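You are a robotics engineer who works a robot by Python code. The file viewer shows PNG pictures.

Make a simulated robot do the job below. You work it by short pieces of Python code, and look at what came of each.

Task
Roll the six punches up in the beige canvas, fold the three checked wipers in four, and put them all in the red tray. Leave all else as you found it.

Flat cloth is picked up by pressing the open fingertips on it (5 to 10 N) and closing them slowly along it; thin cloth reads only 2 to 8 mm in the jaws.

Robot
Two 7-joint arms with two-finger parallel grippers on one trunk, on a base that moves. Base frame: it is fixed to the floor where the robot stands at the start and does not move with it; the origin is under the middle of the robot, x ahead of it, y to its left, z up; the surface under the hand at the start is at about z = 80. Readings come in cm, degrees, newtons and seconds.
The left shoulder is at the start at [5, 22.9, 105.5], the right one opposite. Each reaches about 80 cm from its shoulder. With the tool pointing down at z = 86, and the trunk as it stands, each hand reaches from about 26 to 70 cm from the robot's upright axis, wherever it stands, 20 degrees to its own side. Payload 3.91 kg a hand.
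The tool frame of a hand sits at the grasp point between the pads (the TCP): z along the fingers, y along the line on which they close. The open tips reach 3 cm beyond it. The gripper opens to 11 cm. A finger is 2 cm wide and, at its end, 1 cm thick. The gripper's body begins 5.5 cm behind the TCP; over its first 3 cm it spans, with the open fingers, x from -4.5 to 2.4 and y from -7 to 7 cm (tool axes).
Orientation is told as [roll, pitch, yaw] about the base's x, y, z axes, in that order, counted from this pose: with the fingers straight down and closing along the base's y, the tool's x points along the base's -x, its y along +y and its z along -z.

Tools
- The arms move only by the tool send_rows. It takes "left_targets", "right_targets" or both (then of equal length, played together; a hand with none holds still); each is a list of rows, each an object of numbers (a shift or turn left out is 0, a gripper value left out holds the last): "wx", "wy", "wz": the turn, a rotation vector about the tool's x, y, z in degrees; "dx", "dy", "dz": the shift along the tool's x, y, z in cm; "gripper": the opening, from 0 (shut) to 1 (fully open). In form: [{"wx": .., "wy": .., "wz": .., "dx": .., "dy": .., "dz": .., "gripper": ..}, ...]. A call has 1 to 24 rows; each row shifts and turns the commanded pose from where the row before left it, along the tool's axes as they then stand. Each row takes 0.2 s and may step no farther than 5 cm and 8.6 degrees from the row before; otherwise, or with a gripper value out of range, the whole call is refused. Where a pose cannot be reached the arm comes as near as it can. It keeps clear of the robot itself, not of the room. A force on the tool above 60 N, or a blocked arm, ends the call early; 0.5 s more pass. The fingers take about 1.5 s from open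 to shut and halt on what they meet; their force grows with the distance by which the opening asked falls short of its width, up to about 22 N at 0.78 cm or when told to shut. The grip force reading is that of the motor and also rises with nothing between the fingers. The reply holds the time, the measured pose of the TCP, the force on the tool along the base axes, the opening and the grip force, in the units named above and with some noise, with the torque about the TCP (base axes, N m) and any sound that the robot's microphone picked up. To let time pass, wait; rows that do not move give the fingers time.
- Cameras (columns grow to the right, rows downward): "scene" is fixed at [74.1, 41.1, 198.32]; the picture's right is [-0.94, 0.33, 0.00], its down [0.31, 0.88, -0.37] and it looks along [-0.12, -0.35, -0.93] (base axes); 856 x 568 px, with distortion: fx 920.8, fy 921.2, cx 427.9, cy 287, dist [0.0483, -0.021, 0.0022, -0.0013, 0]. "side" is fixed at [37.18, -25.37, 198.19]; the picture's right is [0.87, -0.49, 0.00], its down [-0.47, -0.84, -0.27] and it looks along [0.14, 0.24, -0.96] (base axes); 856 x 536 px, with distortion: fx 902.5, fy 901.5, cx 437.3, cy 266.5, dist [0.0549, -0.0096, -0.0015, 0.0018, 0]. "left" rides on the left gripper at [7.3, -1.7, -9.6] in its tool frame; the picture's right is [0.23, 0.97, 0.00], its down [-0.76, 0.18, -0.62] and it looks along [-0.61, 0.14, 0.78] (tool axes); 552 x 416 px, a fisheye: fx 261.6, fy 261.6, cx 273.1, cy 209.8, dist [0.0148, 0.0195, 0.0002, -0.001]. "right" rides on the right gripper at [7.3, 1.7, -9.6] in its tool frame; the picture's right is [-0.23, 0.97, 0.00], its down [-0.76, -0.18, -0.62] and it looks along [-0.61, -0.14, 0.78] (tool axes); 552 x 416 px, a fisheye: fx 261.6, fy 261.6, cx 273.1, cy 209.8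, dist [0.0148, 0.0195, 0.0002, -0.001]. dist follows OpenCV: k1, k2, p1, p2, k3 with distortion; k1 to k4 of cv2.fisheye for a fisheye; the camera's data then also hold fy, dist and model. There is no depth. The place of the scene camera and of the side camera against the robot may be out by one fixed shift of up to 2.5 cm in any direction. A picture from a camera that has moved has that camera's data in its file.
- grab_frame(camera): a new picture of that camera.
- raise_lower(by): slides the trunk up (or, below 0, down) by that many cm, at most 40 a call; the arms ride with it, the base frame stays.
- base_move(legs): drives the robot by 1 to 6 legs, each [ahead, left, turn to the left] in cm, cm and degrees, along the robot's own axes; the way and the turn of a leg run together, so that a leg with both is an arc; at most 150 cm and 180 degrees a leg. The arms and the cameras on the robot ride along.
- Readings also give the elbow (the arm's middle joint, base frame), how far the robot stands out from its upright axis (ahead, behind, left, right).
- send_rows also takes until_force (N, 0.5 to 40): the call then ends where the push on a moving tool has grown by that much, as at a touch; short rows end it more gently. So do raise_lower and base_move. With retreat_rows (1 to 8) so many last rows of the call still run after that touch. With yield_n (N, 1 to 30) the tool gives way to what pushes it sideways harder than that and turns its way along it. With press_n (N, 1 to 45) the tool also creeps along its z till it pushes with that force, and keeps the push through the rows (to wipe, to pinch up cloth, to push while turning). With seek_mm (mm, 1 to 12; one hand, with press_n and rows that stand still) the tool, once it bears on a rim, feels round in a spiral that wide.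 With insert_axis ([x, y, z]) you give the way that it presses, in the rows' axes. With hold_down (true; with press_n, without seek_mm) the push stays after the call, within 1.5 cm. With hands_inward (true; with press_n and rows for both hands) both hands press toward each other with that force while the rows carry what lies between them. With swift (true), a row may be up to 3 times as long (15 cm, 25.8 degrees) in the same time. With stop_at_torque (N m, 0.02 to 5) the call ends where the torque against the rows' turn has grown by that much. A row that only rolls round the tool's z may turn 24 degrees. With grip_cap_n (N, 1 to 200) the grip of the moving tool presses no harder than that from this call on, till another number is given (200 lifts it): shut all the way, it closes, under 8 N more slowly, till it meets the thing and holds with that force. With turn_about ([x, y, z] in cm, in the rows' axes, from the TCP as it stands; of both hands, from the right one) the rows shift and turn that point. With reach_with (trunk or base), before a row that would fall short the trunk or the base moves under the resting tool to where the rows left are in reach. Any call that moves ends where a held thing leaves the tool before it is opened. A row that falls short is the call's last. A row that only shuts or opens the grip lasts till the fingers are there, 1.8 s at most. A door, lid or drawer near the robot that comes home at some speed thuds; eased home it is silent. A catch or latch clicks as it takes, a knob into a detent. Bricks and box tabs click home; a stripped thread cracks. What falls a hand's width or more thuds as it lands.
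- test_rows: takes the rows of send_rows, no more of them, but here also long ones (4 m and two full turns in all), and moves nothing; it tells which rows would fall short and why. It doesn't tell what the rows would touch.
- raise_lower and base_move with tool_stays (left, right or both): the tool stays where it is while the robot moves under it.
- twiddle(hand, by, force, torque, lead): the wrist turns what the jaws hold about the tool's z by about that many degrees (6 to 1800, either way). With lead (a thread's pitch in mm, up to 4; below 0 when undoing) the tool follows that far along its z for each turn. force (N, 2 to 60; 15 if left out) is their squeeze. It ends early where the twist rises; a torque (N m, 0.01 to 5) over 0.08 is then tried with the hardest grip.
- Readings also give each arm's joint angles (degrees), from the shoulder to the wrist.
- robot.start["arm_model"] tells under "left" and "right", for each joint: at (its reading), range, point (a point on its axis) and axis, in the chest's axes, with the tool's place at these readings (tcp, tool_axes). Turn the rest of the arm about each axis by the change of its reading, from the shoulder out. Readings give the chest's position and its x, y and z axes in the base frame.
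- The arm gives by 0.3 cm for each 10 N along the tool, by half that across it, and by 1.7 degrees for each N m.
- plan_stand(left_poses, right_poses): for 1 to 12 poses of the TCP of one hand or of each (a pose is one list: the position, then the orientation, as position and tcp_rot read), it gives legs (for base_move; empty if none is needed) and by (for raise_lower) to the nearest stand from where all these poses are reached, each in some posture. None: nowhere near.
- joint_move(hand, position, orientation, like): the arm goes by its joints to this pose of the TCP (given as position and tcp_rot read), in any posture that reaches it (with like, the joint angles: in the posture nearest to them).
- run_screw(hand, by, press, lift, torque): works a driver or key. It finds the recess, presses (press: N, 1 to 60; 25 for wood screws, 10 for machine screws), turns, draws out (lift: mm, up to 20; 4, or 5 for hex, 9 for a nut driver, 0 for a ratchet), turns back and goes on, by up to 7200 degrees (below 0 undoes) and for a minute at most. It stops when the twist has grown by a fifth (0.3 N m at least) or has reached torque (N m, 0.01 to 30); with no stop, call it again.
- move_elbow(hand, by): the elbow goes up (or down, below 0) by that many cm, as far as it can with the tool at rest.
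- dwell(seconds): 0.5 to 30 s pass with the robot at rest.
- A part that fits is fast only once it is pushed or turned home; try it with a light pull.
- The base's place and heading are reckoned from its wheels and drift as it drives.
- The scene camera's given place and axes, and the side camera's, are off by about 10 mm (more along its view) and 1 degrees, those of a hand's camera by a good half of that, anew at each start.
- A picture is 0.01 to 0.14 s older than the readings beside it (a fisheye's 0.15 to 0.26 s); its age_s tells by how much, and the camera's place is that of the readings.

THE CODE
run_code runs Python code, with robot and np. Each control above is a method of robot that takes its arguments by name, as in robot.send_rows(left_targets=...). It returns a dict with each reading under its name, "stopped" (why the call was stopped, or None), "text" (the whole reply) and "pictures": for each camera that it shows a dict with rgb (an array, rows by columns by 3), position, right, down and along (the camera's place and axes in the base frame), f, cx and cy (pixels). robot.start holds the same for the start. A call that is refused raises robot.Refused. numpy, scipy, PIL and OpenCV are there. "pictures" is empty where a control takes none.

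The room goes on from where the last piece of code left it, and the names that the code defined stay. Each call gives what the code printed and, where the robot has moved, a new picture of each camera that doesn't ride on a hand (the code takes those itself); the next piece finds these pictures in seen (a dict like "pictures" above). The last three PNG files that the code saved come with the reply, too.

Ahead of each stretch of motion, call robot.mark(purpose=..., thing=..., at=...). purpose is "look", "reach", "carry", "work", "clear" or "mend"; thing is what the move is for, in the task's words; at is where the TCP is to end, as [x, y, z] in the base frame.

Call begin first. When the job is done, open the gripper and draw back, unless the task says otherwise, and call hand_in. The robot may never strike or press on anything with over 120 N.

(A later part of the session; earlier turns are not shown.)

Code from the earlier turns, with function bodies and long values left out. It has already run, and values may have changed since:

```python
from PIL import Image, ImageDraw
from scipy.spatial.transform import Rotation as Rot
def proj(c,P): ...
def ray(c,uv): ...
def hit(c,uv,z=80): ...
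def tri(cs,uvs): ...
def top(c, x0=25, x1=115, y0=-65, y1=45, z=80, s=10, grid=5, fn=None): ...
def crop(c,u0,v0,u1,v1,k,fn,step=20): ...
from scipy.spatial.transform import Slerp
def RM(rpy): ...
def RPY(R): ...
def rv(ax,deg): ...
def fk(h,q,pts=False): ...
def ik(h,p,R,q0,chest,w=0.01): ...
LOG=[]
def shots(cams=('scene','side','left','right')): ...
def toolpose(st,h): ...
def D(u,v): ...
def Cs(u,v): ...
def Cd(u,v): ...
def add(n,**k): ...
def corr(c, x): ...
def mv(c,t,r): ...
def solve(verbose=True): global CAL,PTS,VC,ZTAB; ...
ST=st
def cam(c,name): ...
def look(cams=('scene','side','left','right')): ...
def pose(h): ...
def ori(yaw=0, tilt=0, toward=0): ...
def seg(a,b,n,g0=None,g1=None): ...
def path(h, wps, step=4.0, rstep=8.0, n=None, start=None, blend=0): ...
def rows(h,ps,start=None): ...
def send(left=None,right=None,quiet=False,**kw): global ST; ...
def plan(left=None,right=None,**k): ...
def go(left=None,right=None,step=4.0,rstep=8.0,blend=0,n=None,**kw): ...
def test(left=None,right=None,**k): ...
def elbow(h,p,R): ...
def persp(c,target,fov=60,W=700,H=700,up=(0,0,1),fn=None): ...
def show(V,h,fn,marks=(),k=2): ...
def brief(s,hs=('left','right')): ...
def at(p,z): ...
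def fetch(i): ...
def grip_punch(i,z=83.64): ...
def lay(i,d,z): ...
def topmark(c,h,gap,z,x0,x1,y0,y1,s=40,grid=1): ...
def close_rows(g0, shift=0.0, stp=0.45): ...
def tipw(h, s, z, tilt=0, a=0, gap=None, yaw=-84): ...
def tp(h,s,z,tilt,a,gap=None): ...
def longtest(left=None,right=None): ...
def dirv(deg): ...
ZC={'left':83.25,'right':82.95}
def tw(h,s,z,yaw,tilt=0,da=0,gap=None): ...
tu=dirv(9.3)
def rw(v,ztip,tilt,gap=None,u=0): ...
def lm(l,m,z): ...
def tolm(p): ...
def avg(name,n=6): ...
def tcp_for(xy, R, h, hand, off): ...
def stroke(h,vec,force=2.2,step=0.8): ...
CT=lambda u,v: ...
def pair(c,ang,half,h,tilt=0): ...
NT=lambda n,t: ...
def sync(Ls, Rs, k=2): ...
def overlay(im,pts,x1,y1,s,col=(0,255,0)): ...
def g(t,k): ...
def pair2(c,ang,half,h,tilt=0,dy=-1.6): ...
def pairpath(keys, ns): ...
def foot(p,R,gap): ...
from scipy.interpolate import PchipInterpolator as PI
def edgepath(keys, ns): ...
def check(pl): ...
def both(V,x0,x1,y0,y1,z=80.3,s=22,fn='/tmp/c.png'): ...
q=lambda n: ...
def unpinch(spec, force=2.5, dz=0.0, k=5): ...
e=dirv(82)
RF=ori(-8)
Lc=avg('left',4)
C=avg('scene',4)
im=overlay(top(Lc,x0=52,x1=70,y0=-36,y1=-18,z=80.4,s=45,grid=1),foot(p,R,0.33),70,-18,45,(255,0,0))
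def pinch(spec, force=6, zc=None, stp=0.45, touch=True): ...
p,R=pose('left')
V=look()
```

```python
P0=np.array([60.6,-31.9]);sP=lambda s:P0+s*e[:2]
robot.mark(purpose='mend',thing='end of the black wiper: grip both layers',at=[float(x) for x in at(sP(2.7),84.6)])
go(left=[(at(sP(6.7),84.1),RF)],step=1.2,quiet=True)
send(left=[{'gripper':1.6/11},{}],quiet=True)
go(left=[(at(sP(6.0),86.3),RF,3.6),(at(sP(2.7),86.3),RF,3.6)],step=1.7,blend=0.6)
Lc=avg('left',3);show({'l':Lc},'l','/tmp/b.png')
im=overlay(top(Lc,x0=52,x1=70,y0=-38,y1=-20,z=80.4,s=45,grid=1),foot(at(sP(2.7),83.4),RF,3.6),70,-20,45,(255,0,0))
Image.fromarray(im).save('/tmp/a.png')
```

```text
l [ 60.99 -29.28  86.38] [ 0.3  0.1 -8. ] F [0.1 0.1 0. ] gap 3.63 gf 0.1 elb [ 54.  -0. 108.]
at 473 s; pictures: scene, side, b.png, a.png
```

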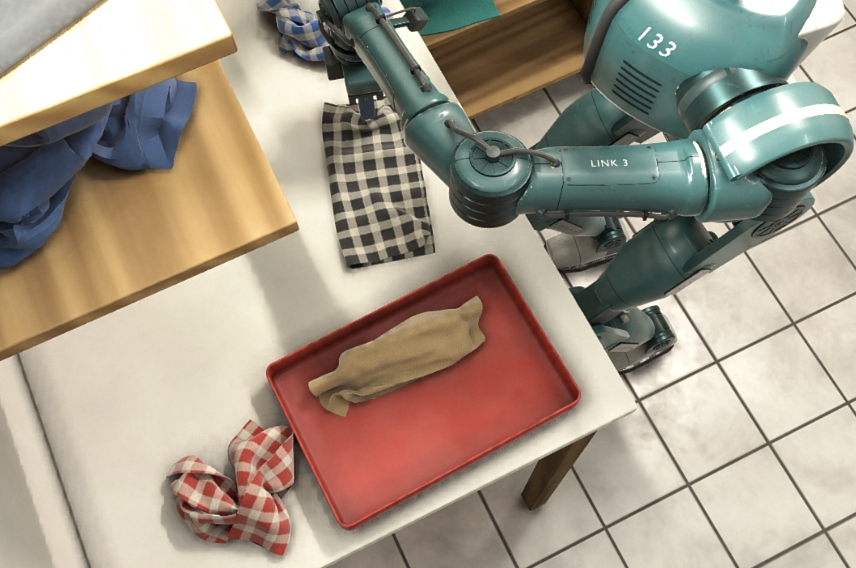

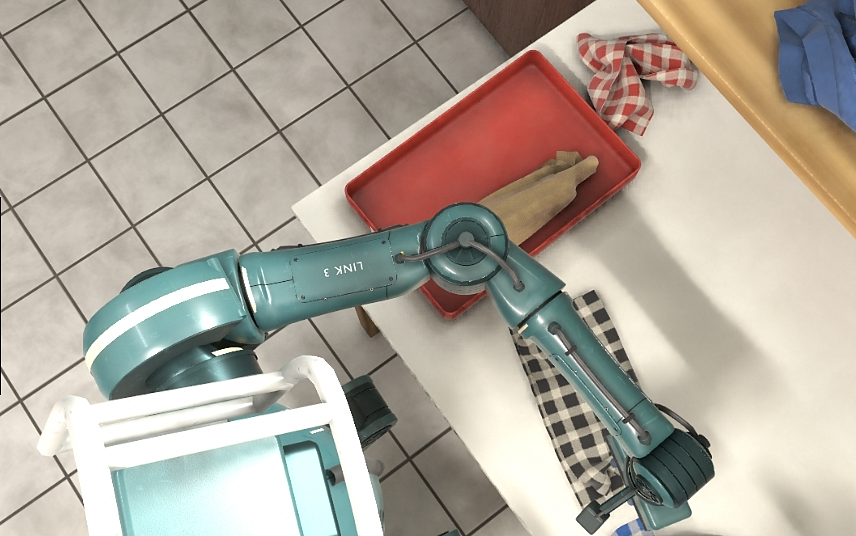

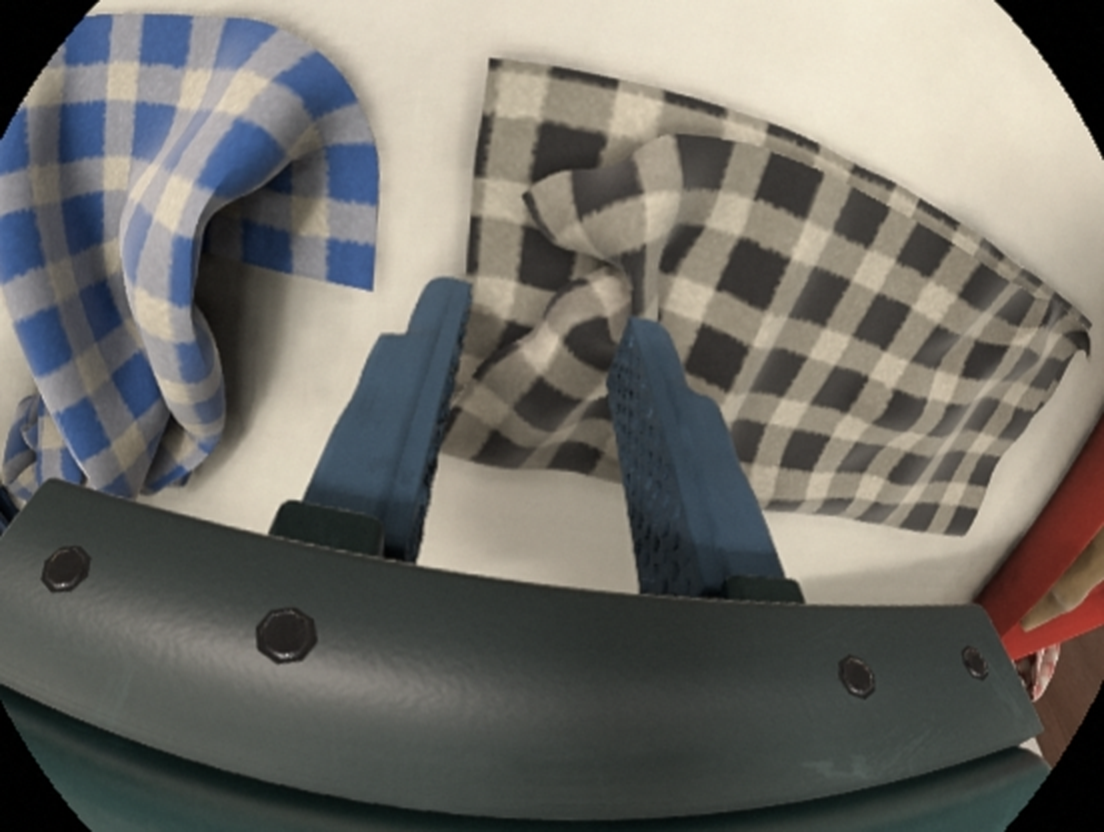

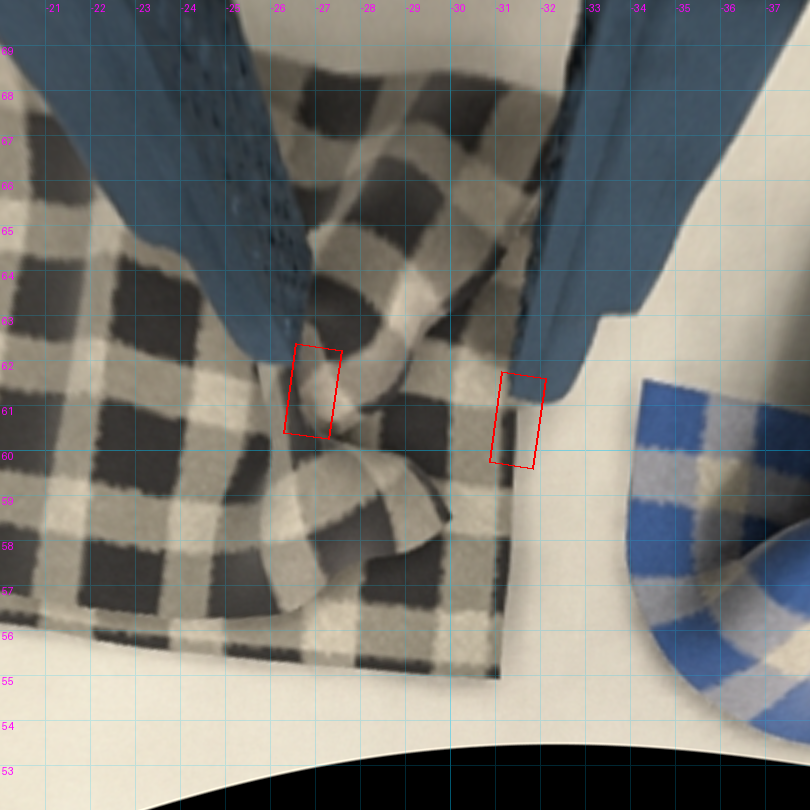

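```python
cF=np.array([62.3,-28.25])
robot.mark(purpose='reach',thing='end of the half-folded black wiper',at=[62.3,-28.25,83.4])
go(left=[(at(cF,85.0),RF,4.5)],n=2,quiet=True)
pinch({'left':(cF,RF,4.5,e*2.0)},force=7,zc={'left':83.45})
V=look();show(V,'left','/tmp/a.png')
```

```text
before shut {'left': (0.44, 3.7)}
  l [ 62.52 -26.46  83.39] [ 0.   0.1 -7.8] F [-0.3 -1.5  6.5] gap 0.44 gf 3.3 elb [ 54.   2. 105.]
at 483 s; pictures: scene, side, a.png
```

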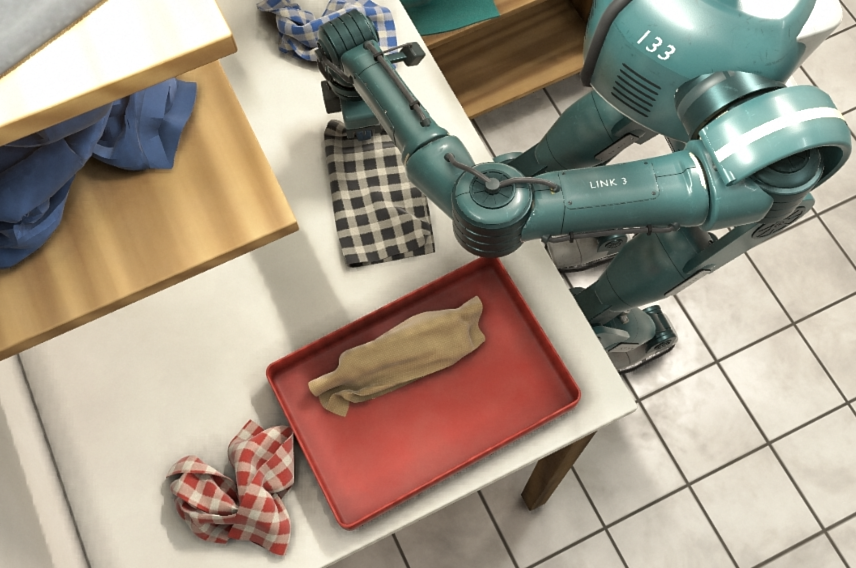

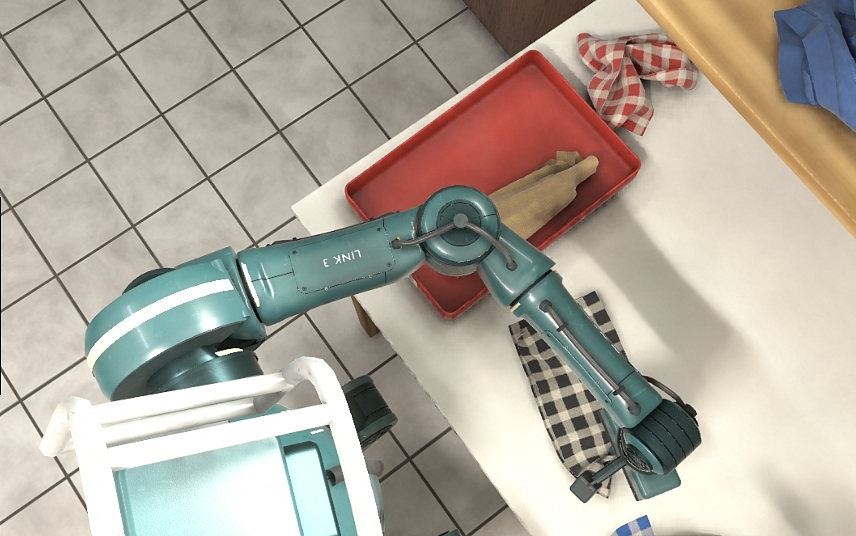

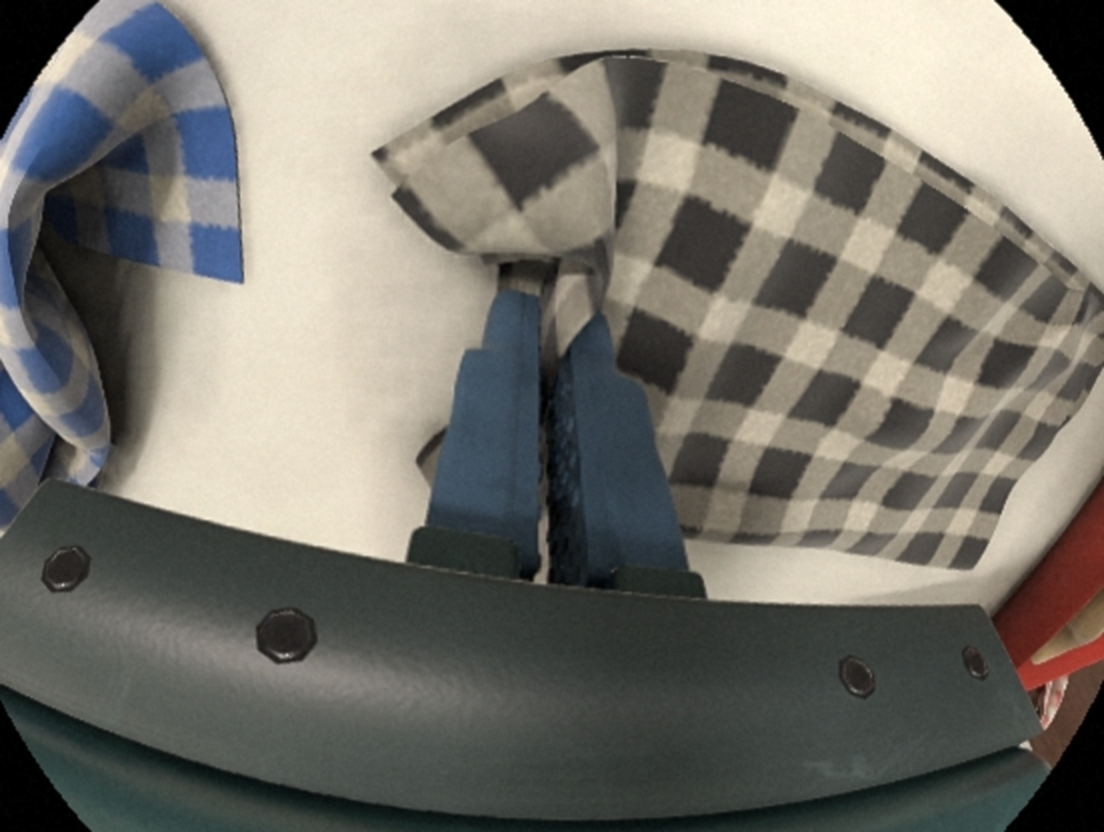

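```python
for t in LOG[-4:]: print(g(t,'clock'),g(t,'left_finger_gap'),g(t,'left_gripper_force'),t.split('\n')[-1][:100] if 'chest axes' not in t.split('\n')[-1] else '')
send(left=[{'gripper':0.0,'dz':-0.2},{},{}])
print(ST['clock'])
```

```text
474.2 4.51 0.1 
474.9 4.51 0.1 
477.1 0.44 3.7 
482.5 0.44 3.3 
  l [ 62.55 -26.41  83.39] [ 0.1  0.2 -7.7] F [-0.7 -0.7  2.8] gap 0.44 gf 3.7 elb [ 54.   2. 105.]
483.2
at 483 s; pictures: scene, side
```

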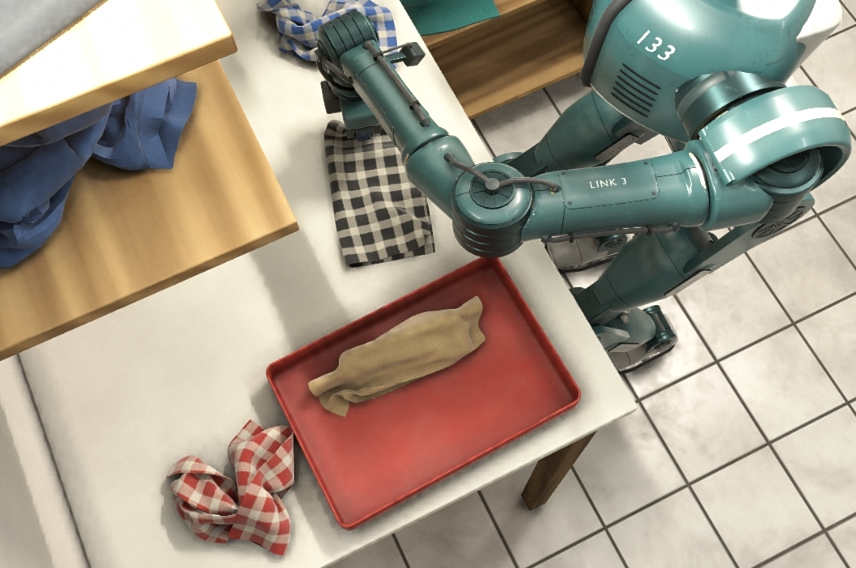

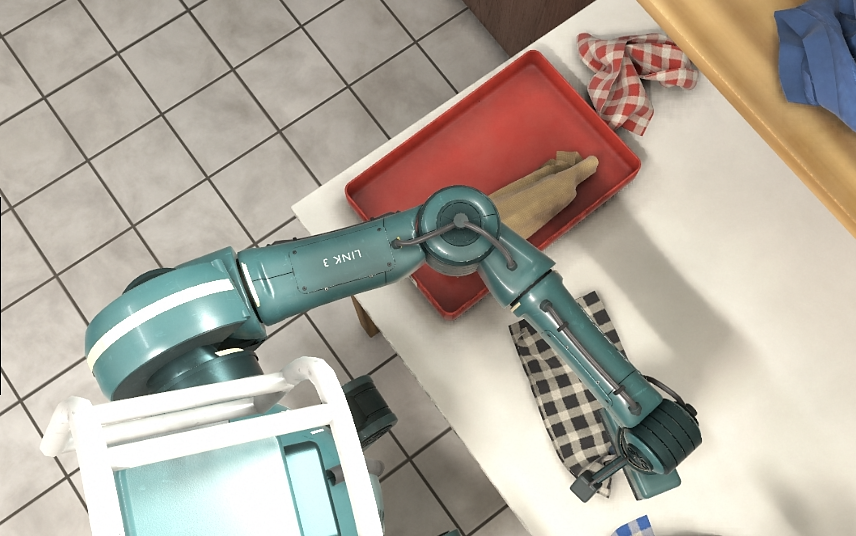

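```python
send(left=[{'gripper':0.083}],quiet=True)
send(left=[{'gripper':0.0},{}])
print(ST['clock'])
V=look();show(V,'left','/tmp/a.png')
```

```text
l [ 62.58 -26.3   83.39] [ 0.   0.  -7.8] F [-0.7 -0.4  5.3] gap 0.37 gf 22.3 elb [ 54.   3. 105.]
485.0
at 485 s; pictures: scene, side, a.png
```

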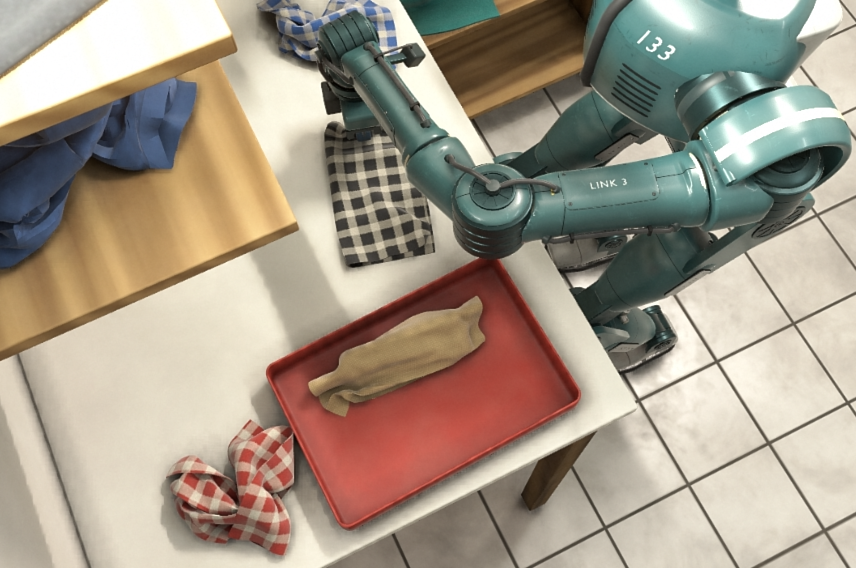

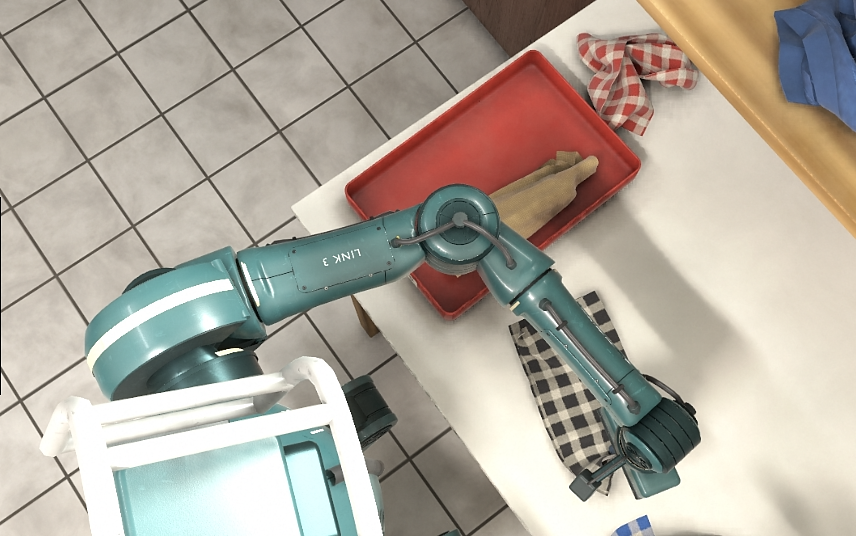

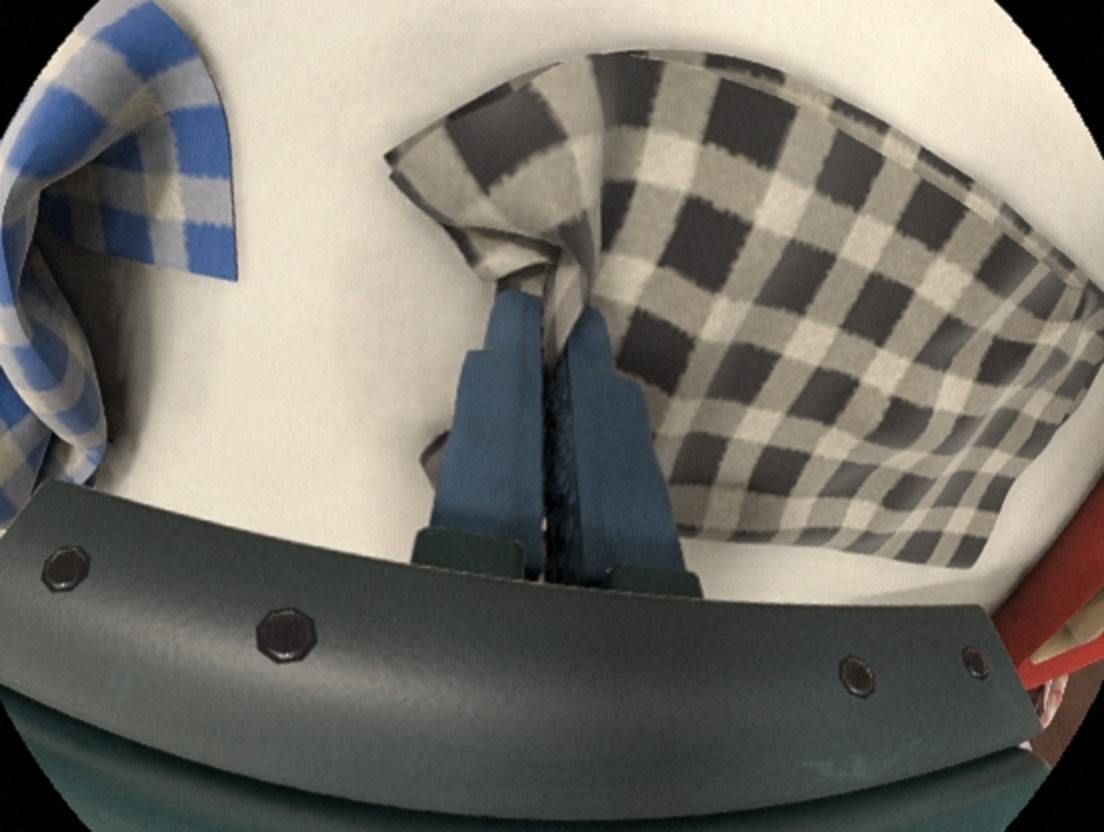

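```python
RT=ori(-80.7)
def spline(h,wps,ns,gap=None):
    # smooth rows through way points (p,R)
    p,R=pose(h);T=np.r_[0,np.cumsum(ns)]
    f=PI(T,np.array([p]+[w[0] for w in wps],float),axis=0);sl=Slerp(T,Rot.from_matrix([R]+[w[1] for w in wps]))
    return rows(h,[(f(t),sl(t).as_matrix(),gap) for t in range(1,T[-1]+1)])
pT=at(CT(-14.5,3.1),108.3)
r=spline('left',[(np.array([63.5,-20,95]),ori(-8)),(np.array([62.5,-10,106.5]),ori(-22)),(np.array([57,4,109.5]),ori(-60)),(pT,RT)],[5,6,6,6])
if check({'left':r}):
    robot.mark(purpose='carry',thing='half-folded black wiper, to the red tray',at=[float(x) for x in pT])
    send(left=r)
V=look();show(V,'left','/tmp/a.png');crop(V['scene'],400,200,640,440,4,'/tmp/b.png');crop(V['side'],300,120,540,340,4,'/tmp/c.png')
```

```text
every row is in reach
  l [ 51.68  13.55 108.24] [ -0.2   0.  -80.6] F [ 0.1 -0.2 -0.2] gap 0.33 gf 22.4 elb [ 36.  36. 115.]
at 491 s; pictures: scene, side, a.png, b.png, c.png
```

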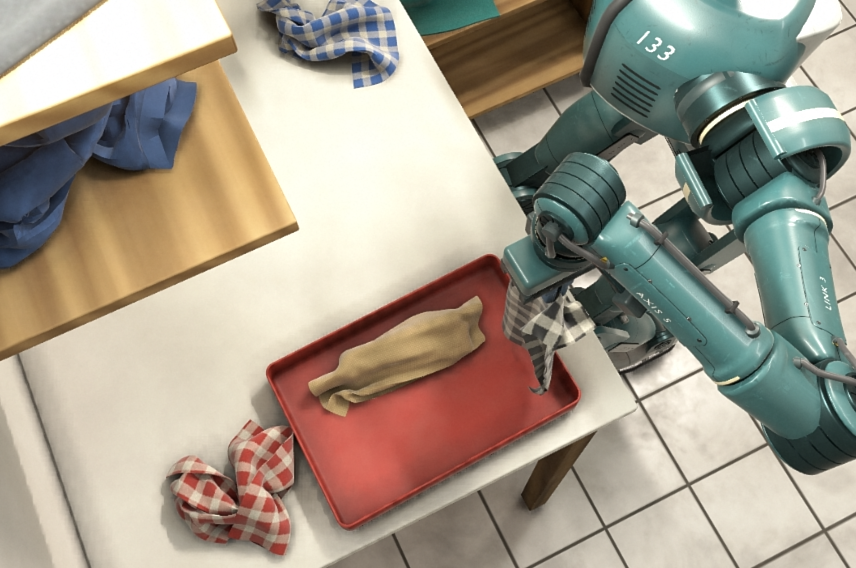

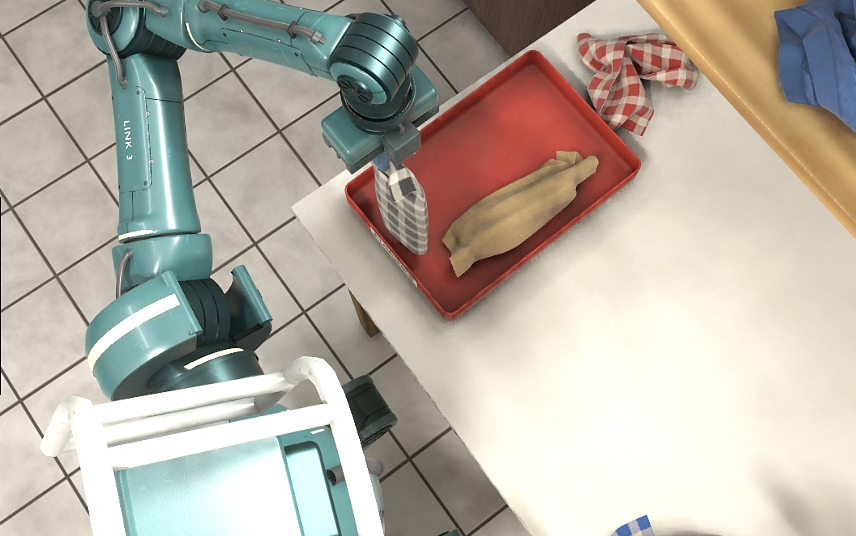

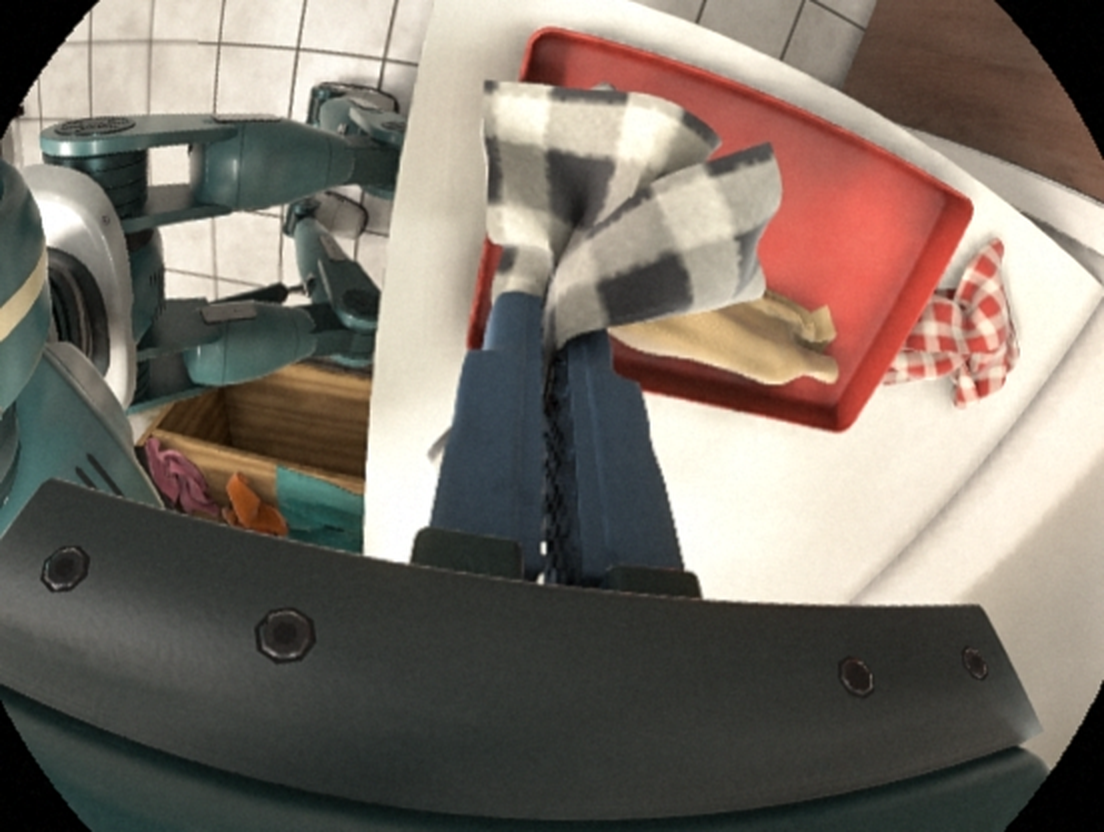

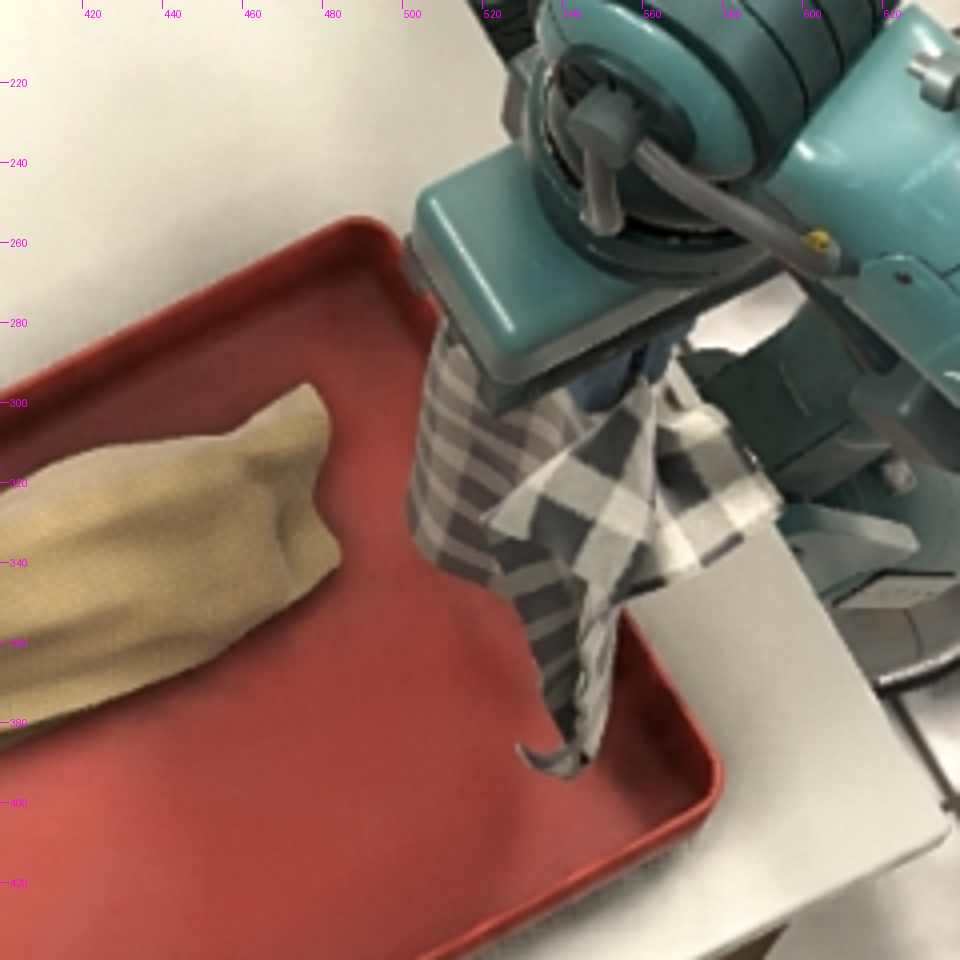

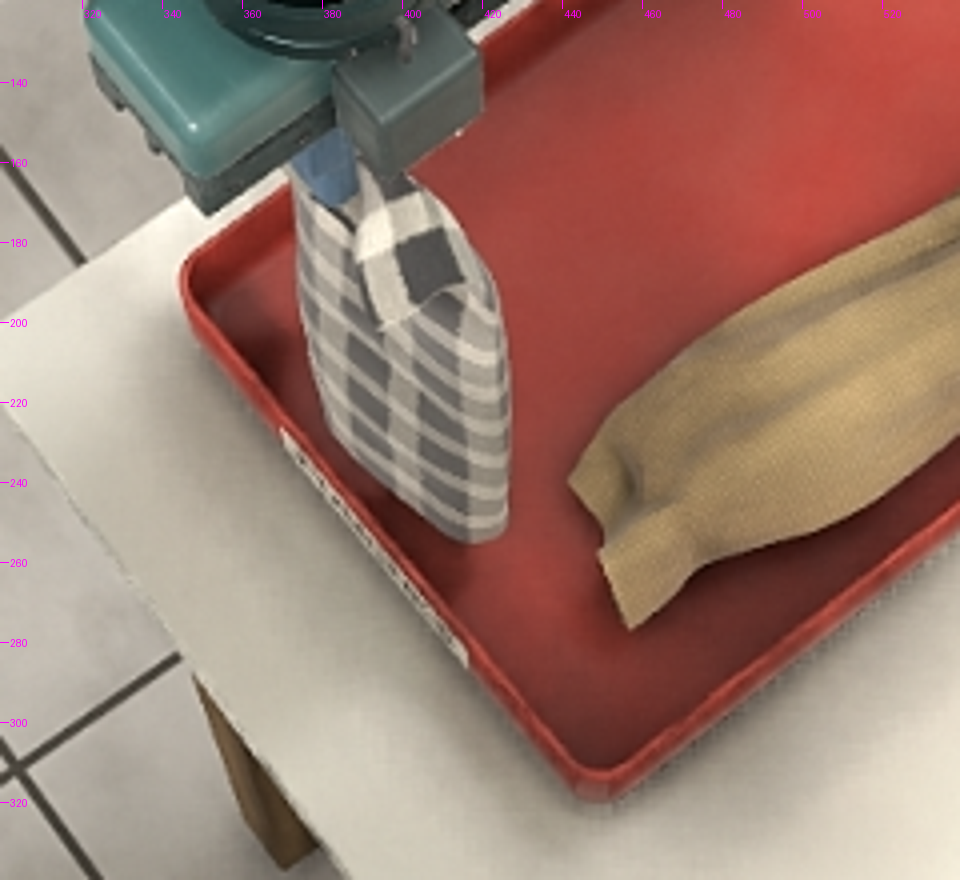

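```python
print(tri([V['scene'],V['side']],[(546,391),(382,229)]),tri([V['scene'],V['side']],[(503,328),(420,254)]))
UV=lambda u,v,h:at(CT(u,v),83.6+h)
r=spline('left',[(UV(-13.2,3.3,21),RT),(UV(-8.8,3.4,16.5),RT),(UV(-3.8,3.4,11.5),RT),(UV(0.2,3.4,7.6),RT)],[3,3,3,4])
if check({'left':r}):
    robot.mark(purpose='work',thing='black checked wiper: second fold',at=[float(x) for x in UV(0.2,3.4,7.6)])
    send(left=r)
V=look();show(V,'left','/tmp/a.png');both(V,46,76,-2,28,z=80.6,s=26)
```

```text
(array([50.57, 16.79, 74.15]), [0.46952363541849984, 0.46952363541850195]) (array([53.31,  8.61, 80.6 ]), [0.3470246387429909, 0.3470246387429922])
every row is in reach
  l [66.23 16.3  91.22] [  0.1   0.3 -80.8] F [-0.2 -0.3 -0.2] gap 0.33 gf 22.0 elb [ 41.  33. 110.]
at 494 s; pictures: scene, side, a.png, c.png
```

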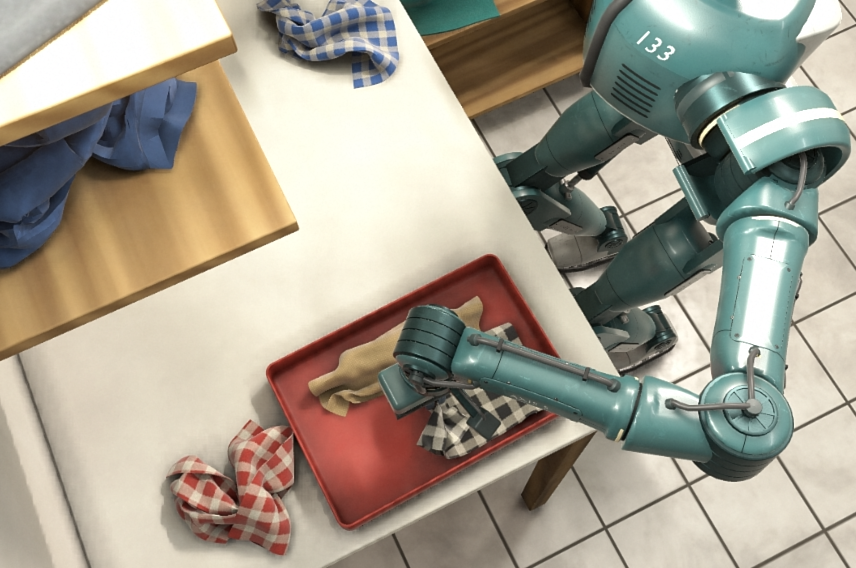

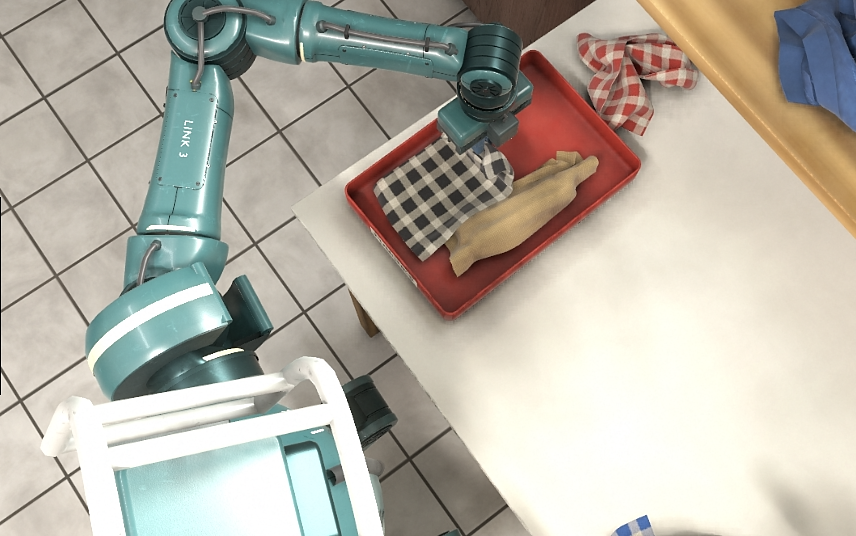

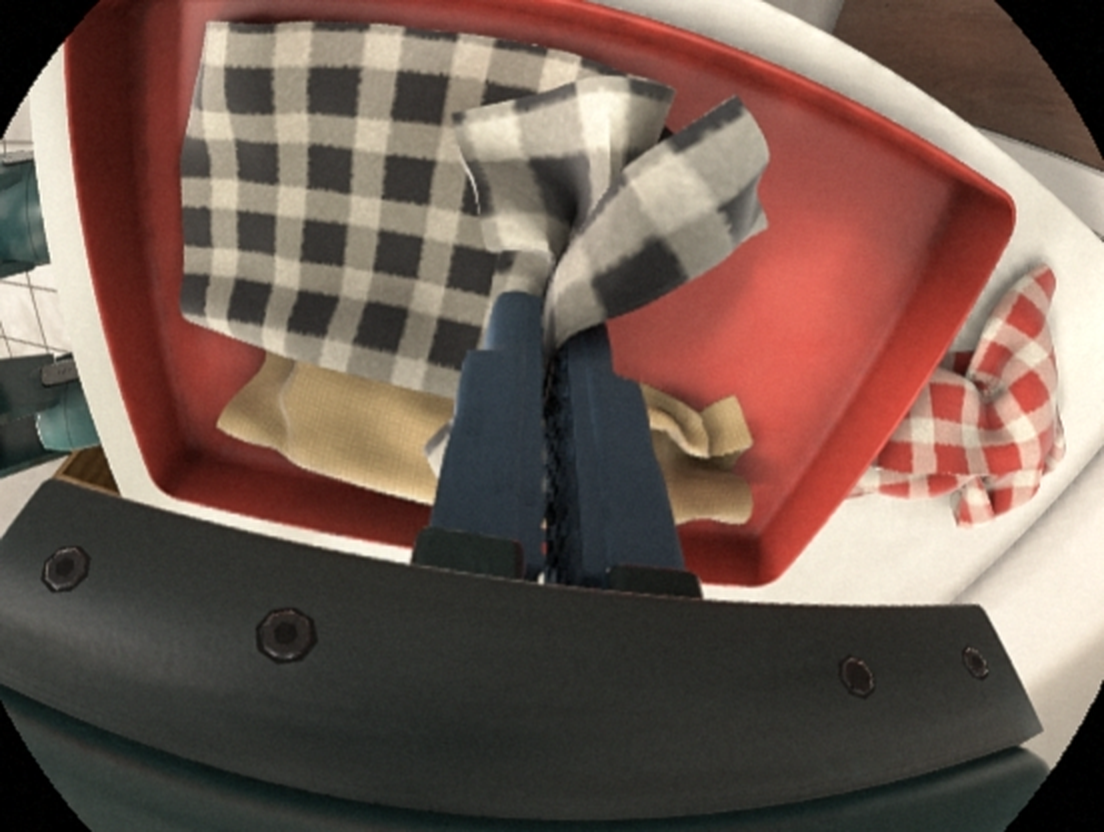

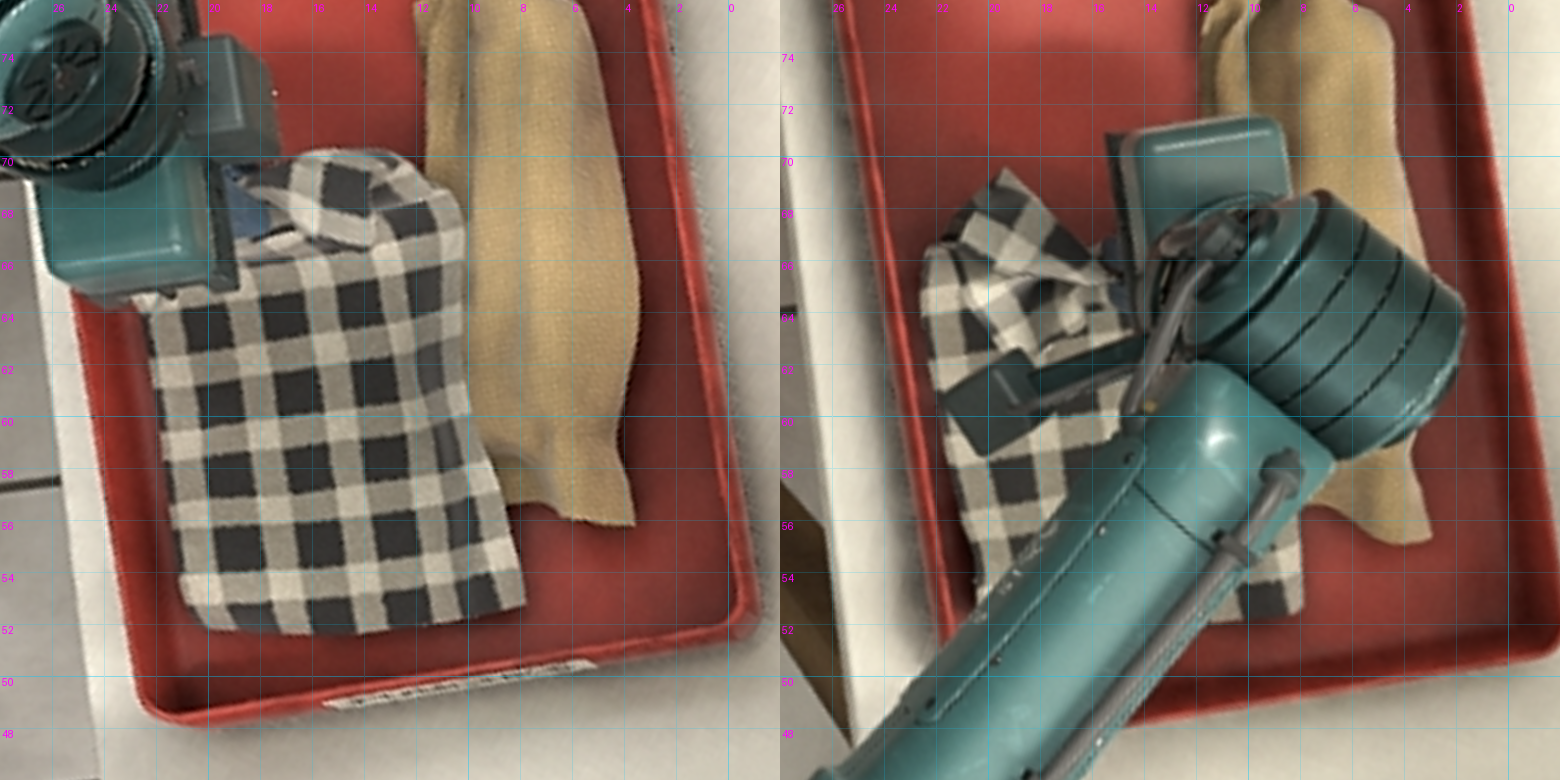

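```python
r=spline('left',[(UV(-3.2,3.3,7.3),RT),(UV(-6.8,3.1,4.9),RT),(UV(-8.5,3.0,1.3),RT)],[3,3,4])
robot.mark(purpose='work',thing='black checked wiper: second fold',at=[float(x) for x in UV(-8.5,3.0,1.3)])
send(left=r)
V=look();show(V,'left','/tmp/a.png');both(V,46,76,-2,28,z=80.8,s=26)
```

```text
l [57.59 14.41 84.88] [  0.    0.  -80.8] F [ 0.  -0.3  0.4] gap 0.33 gf 21.9 elb [ 37.  36. 108.]
at 497 s; pictures: scene, side, a.png, c.png
```

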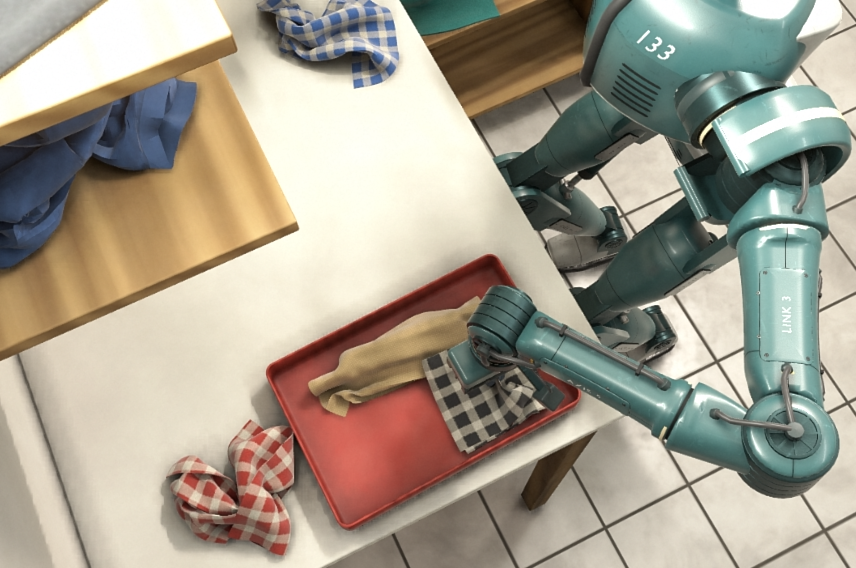

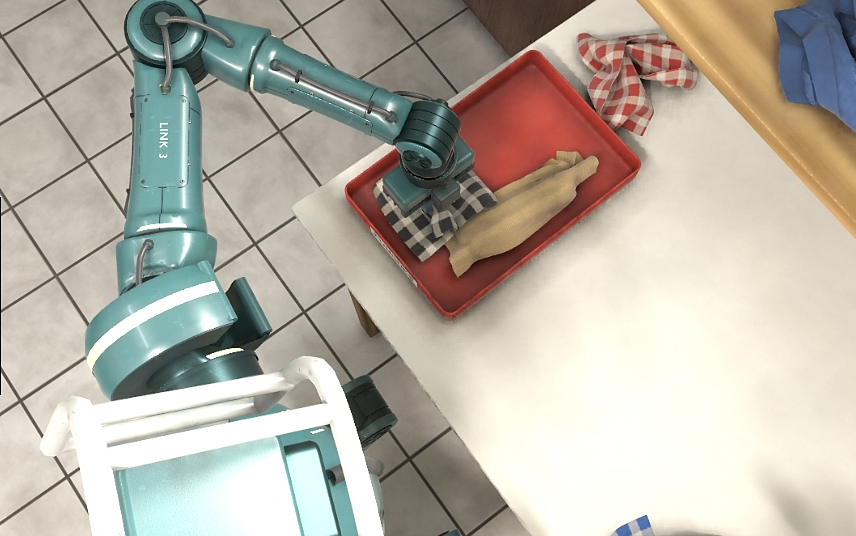

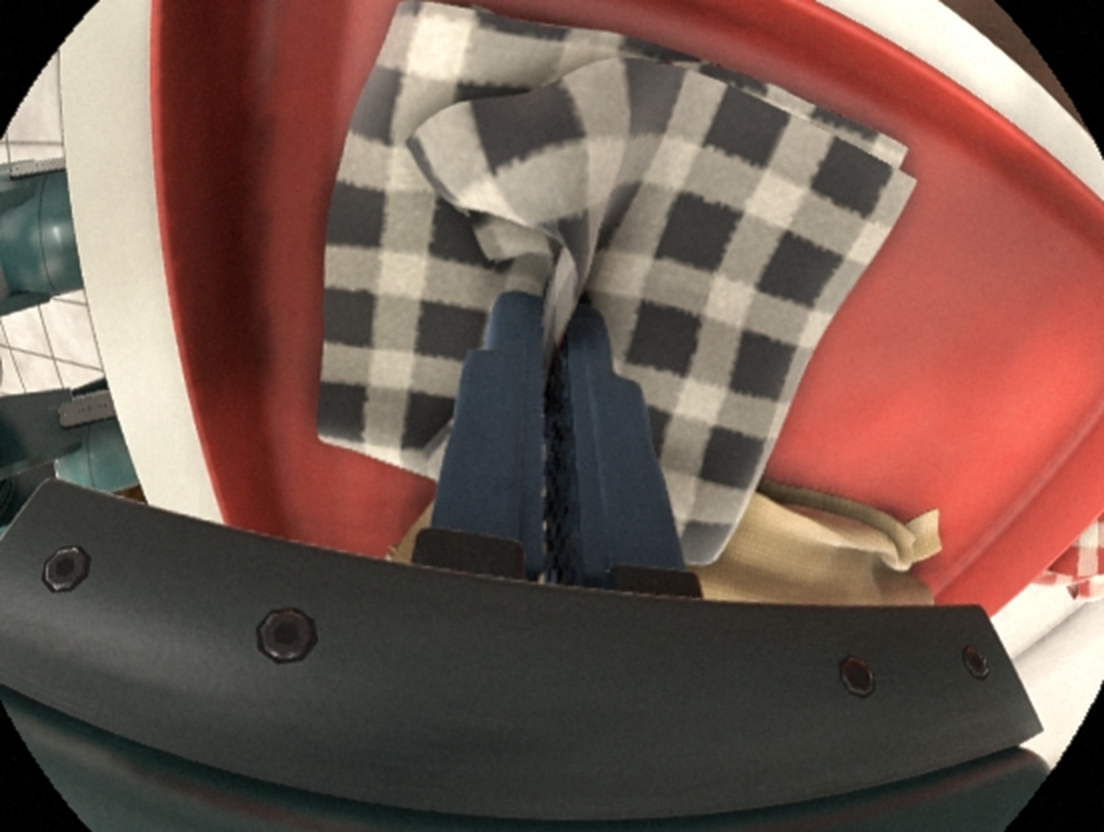

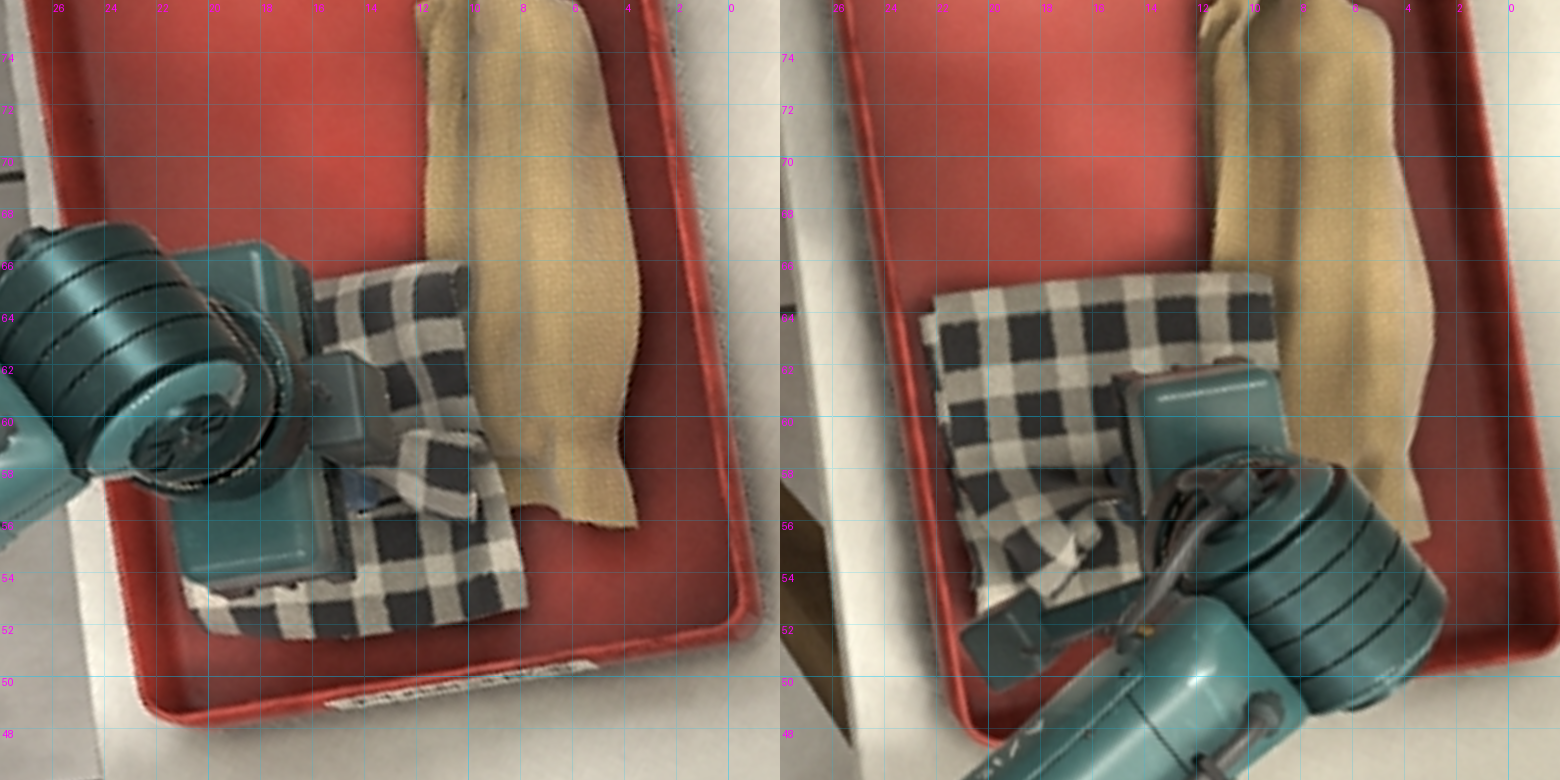

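```python
robot.mark(purpose='clear',thing='black checked wiper in the tray',at=[float(x) for x in UV(-10.6,3.0,5)])
unpinch({'left':(4.6,-np.array(tu)*2.1)},force=3,dz=0.85,k=7)
p,R=pose('left')
go(left=[(p+[0,0,4.5],R)],step=1.6,quiet=True)
V=look();show(V,'left','/tmp/a.png');both(V,46,76,-2,28,z=80.8,s=26)
```

```text
l [55.57 14.08 83.93] [  0.3  -0.1 -80.7] F [0.7 0.3 2.8] gap 4.55 gf 0.2 elb [ 36.  37. 107.]
at 500 s; pictures: scene, side, a.png, c.png
```

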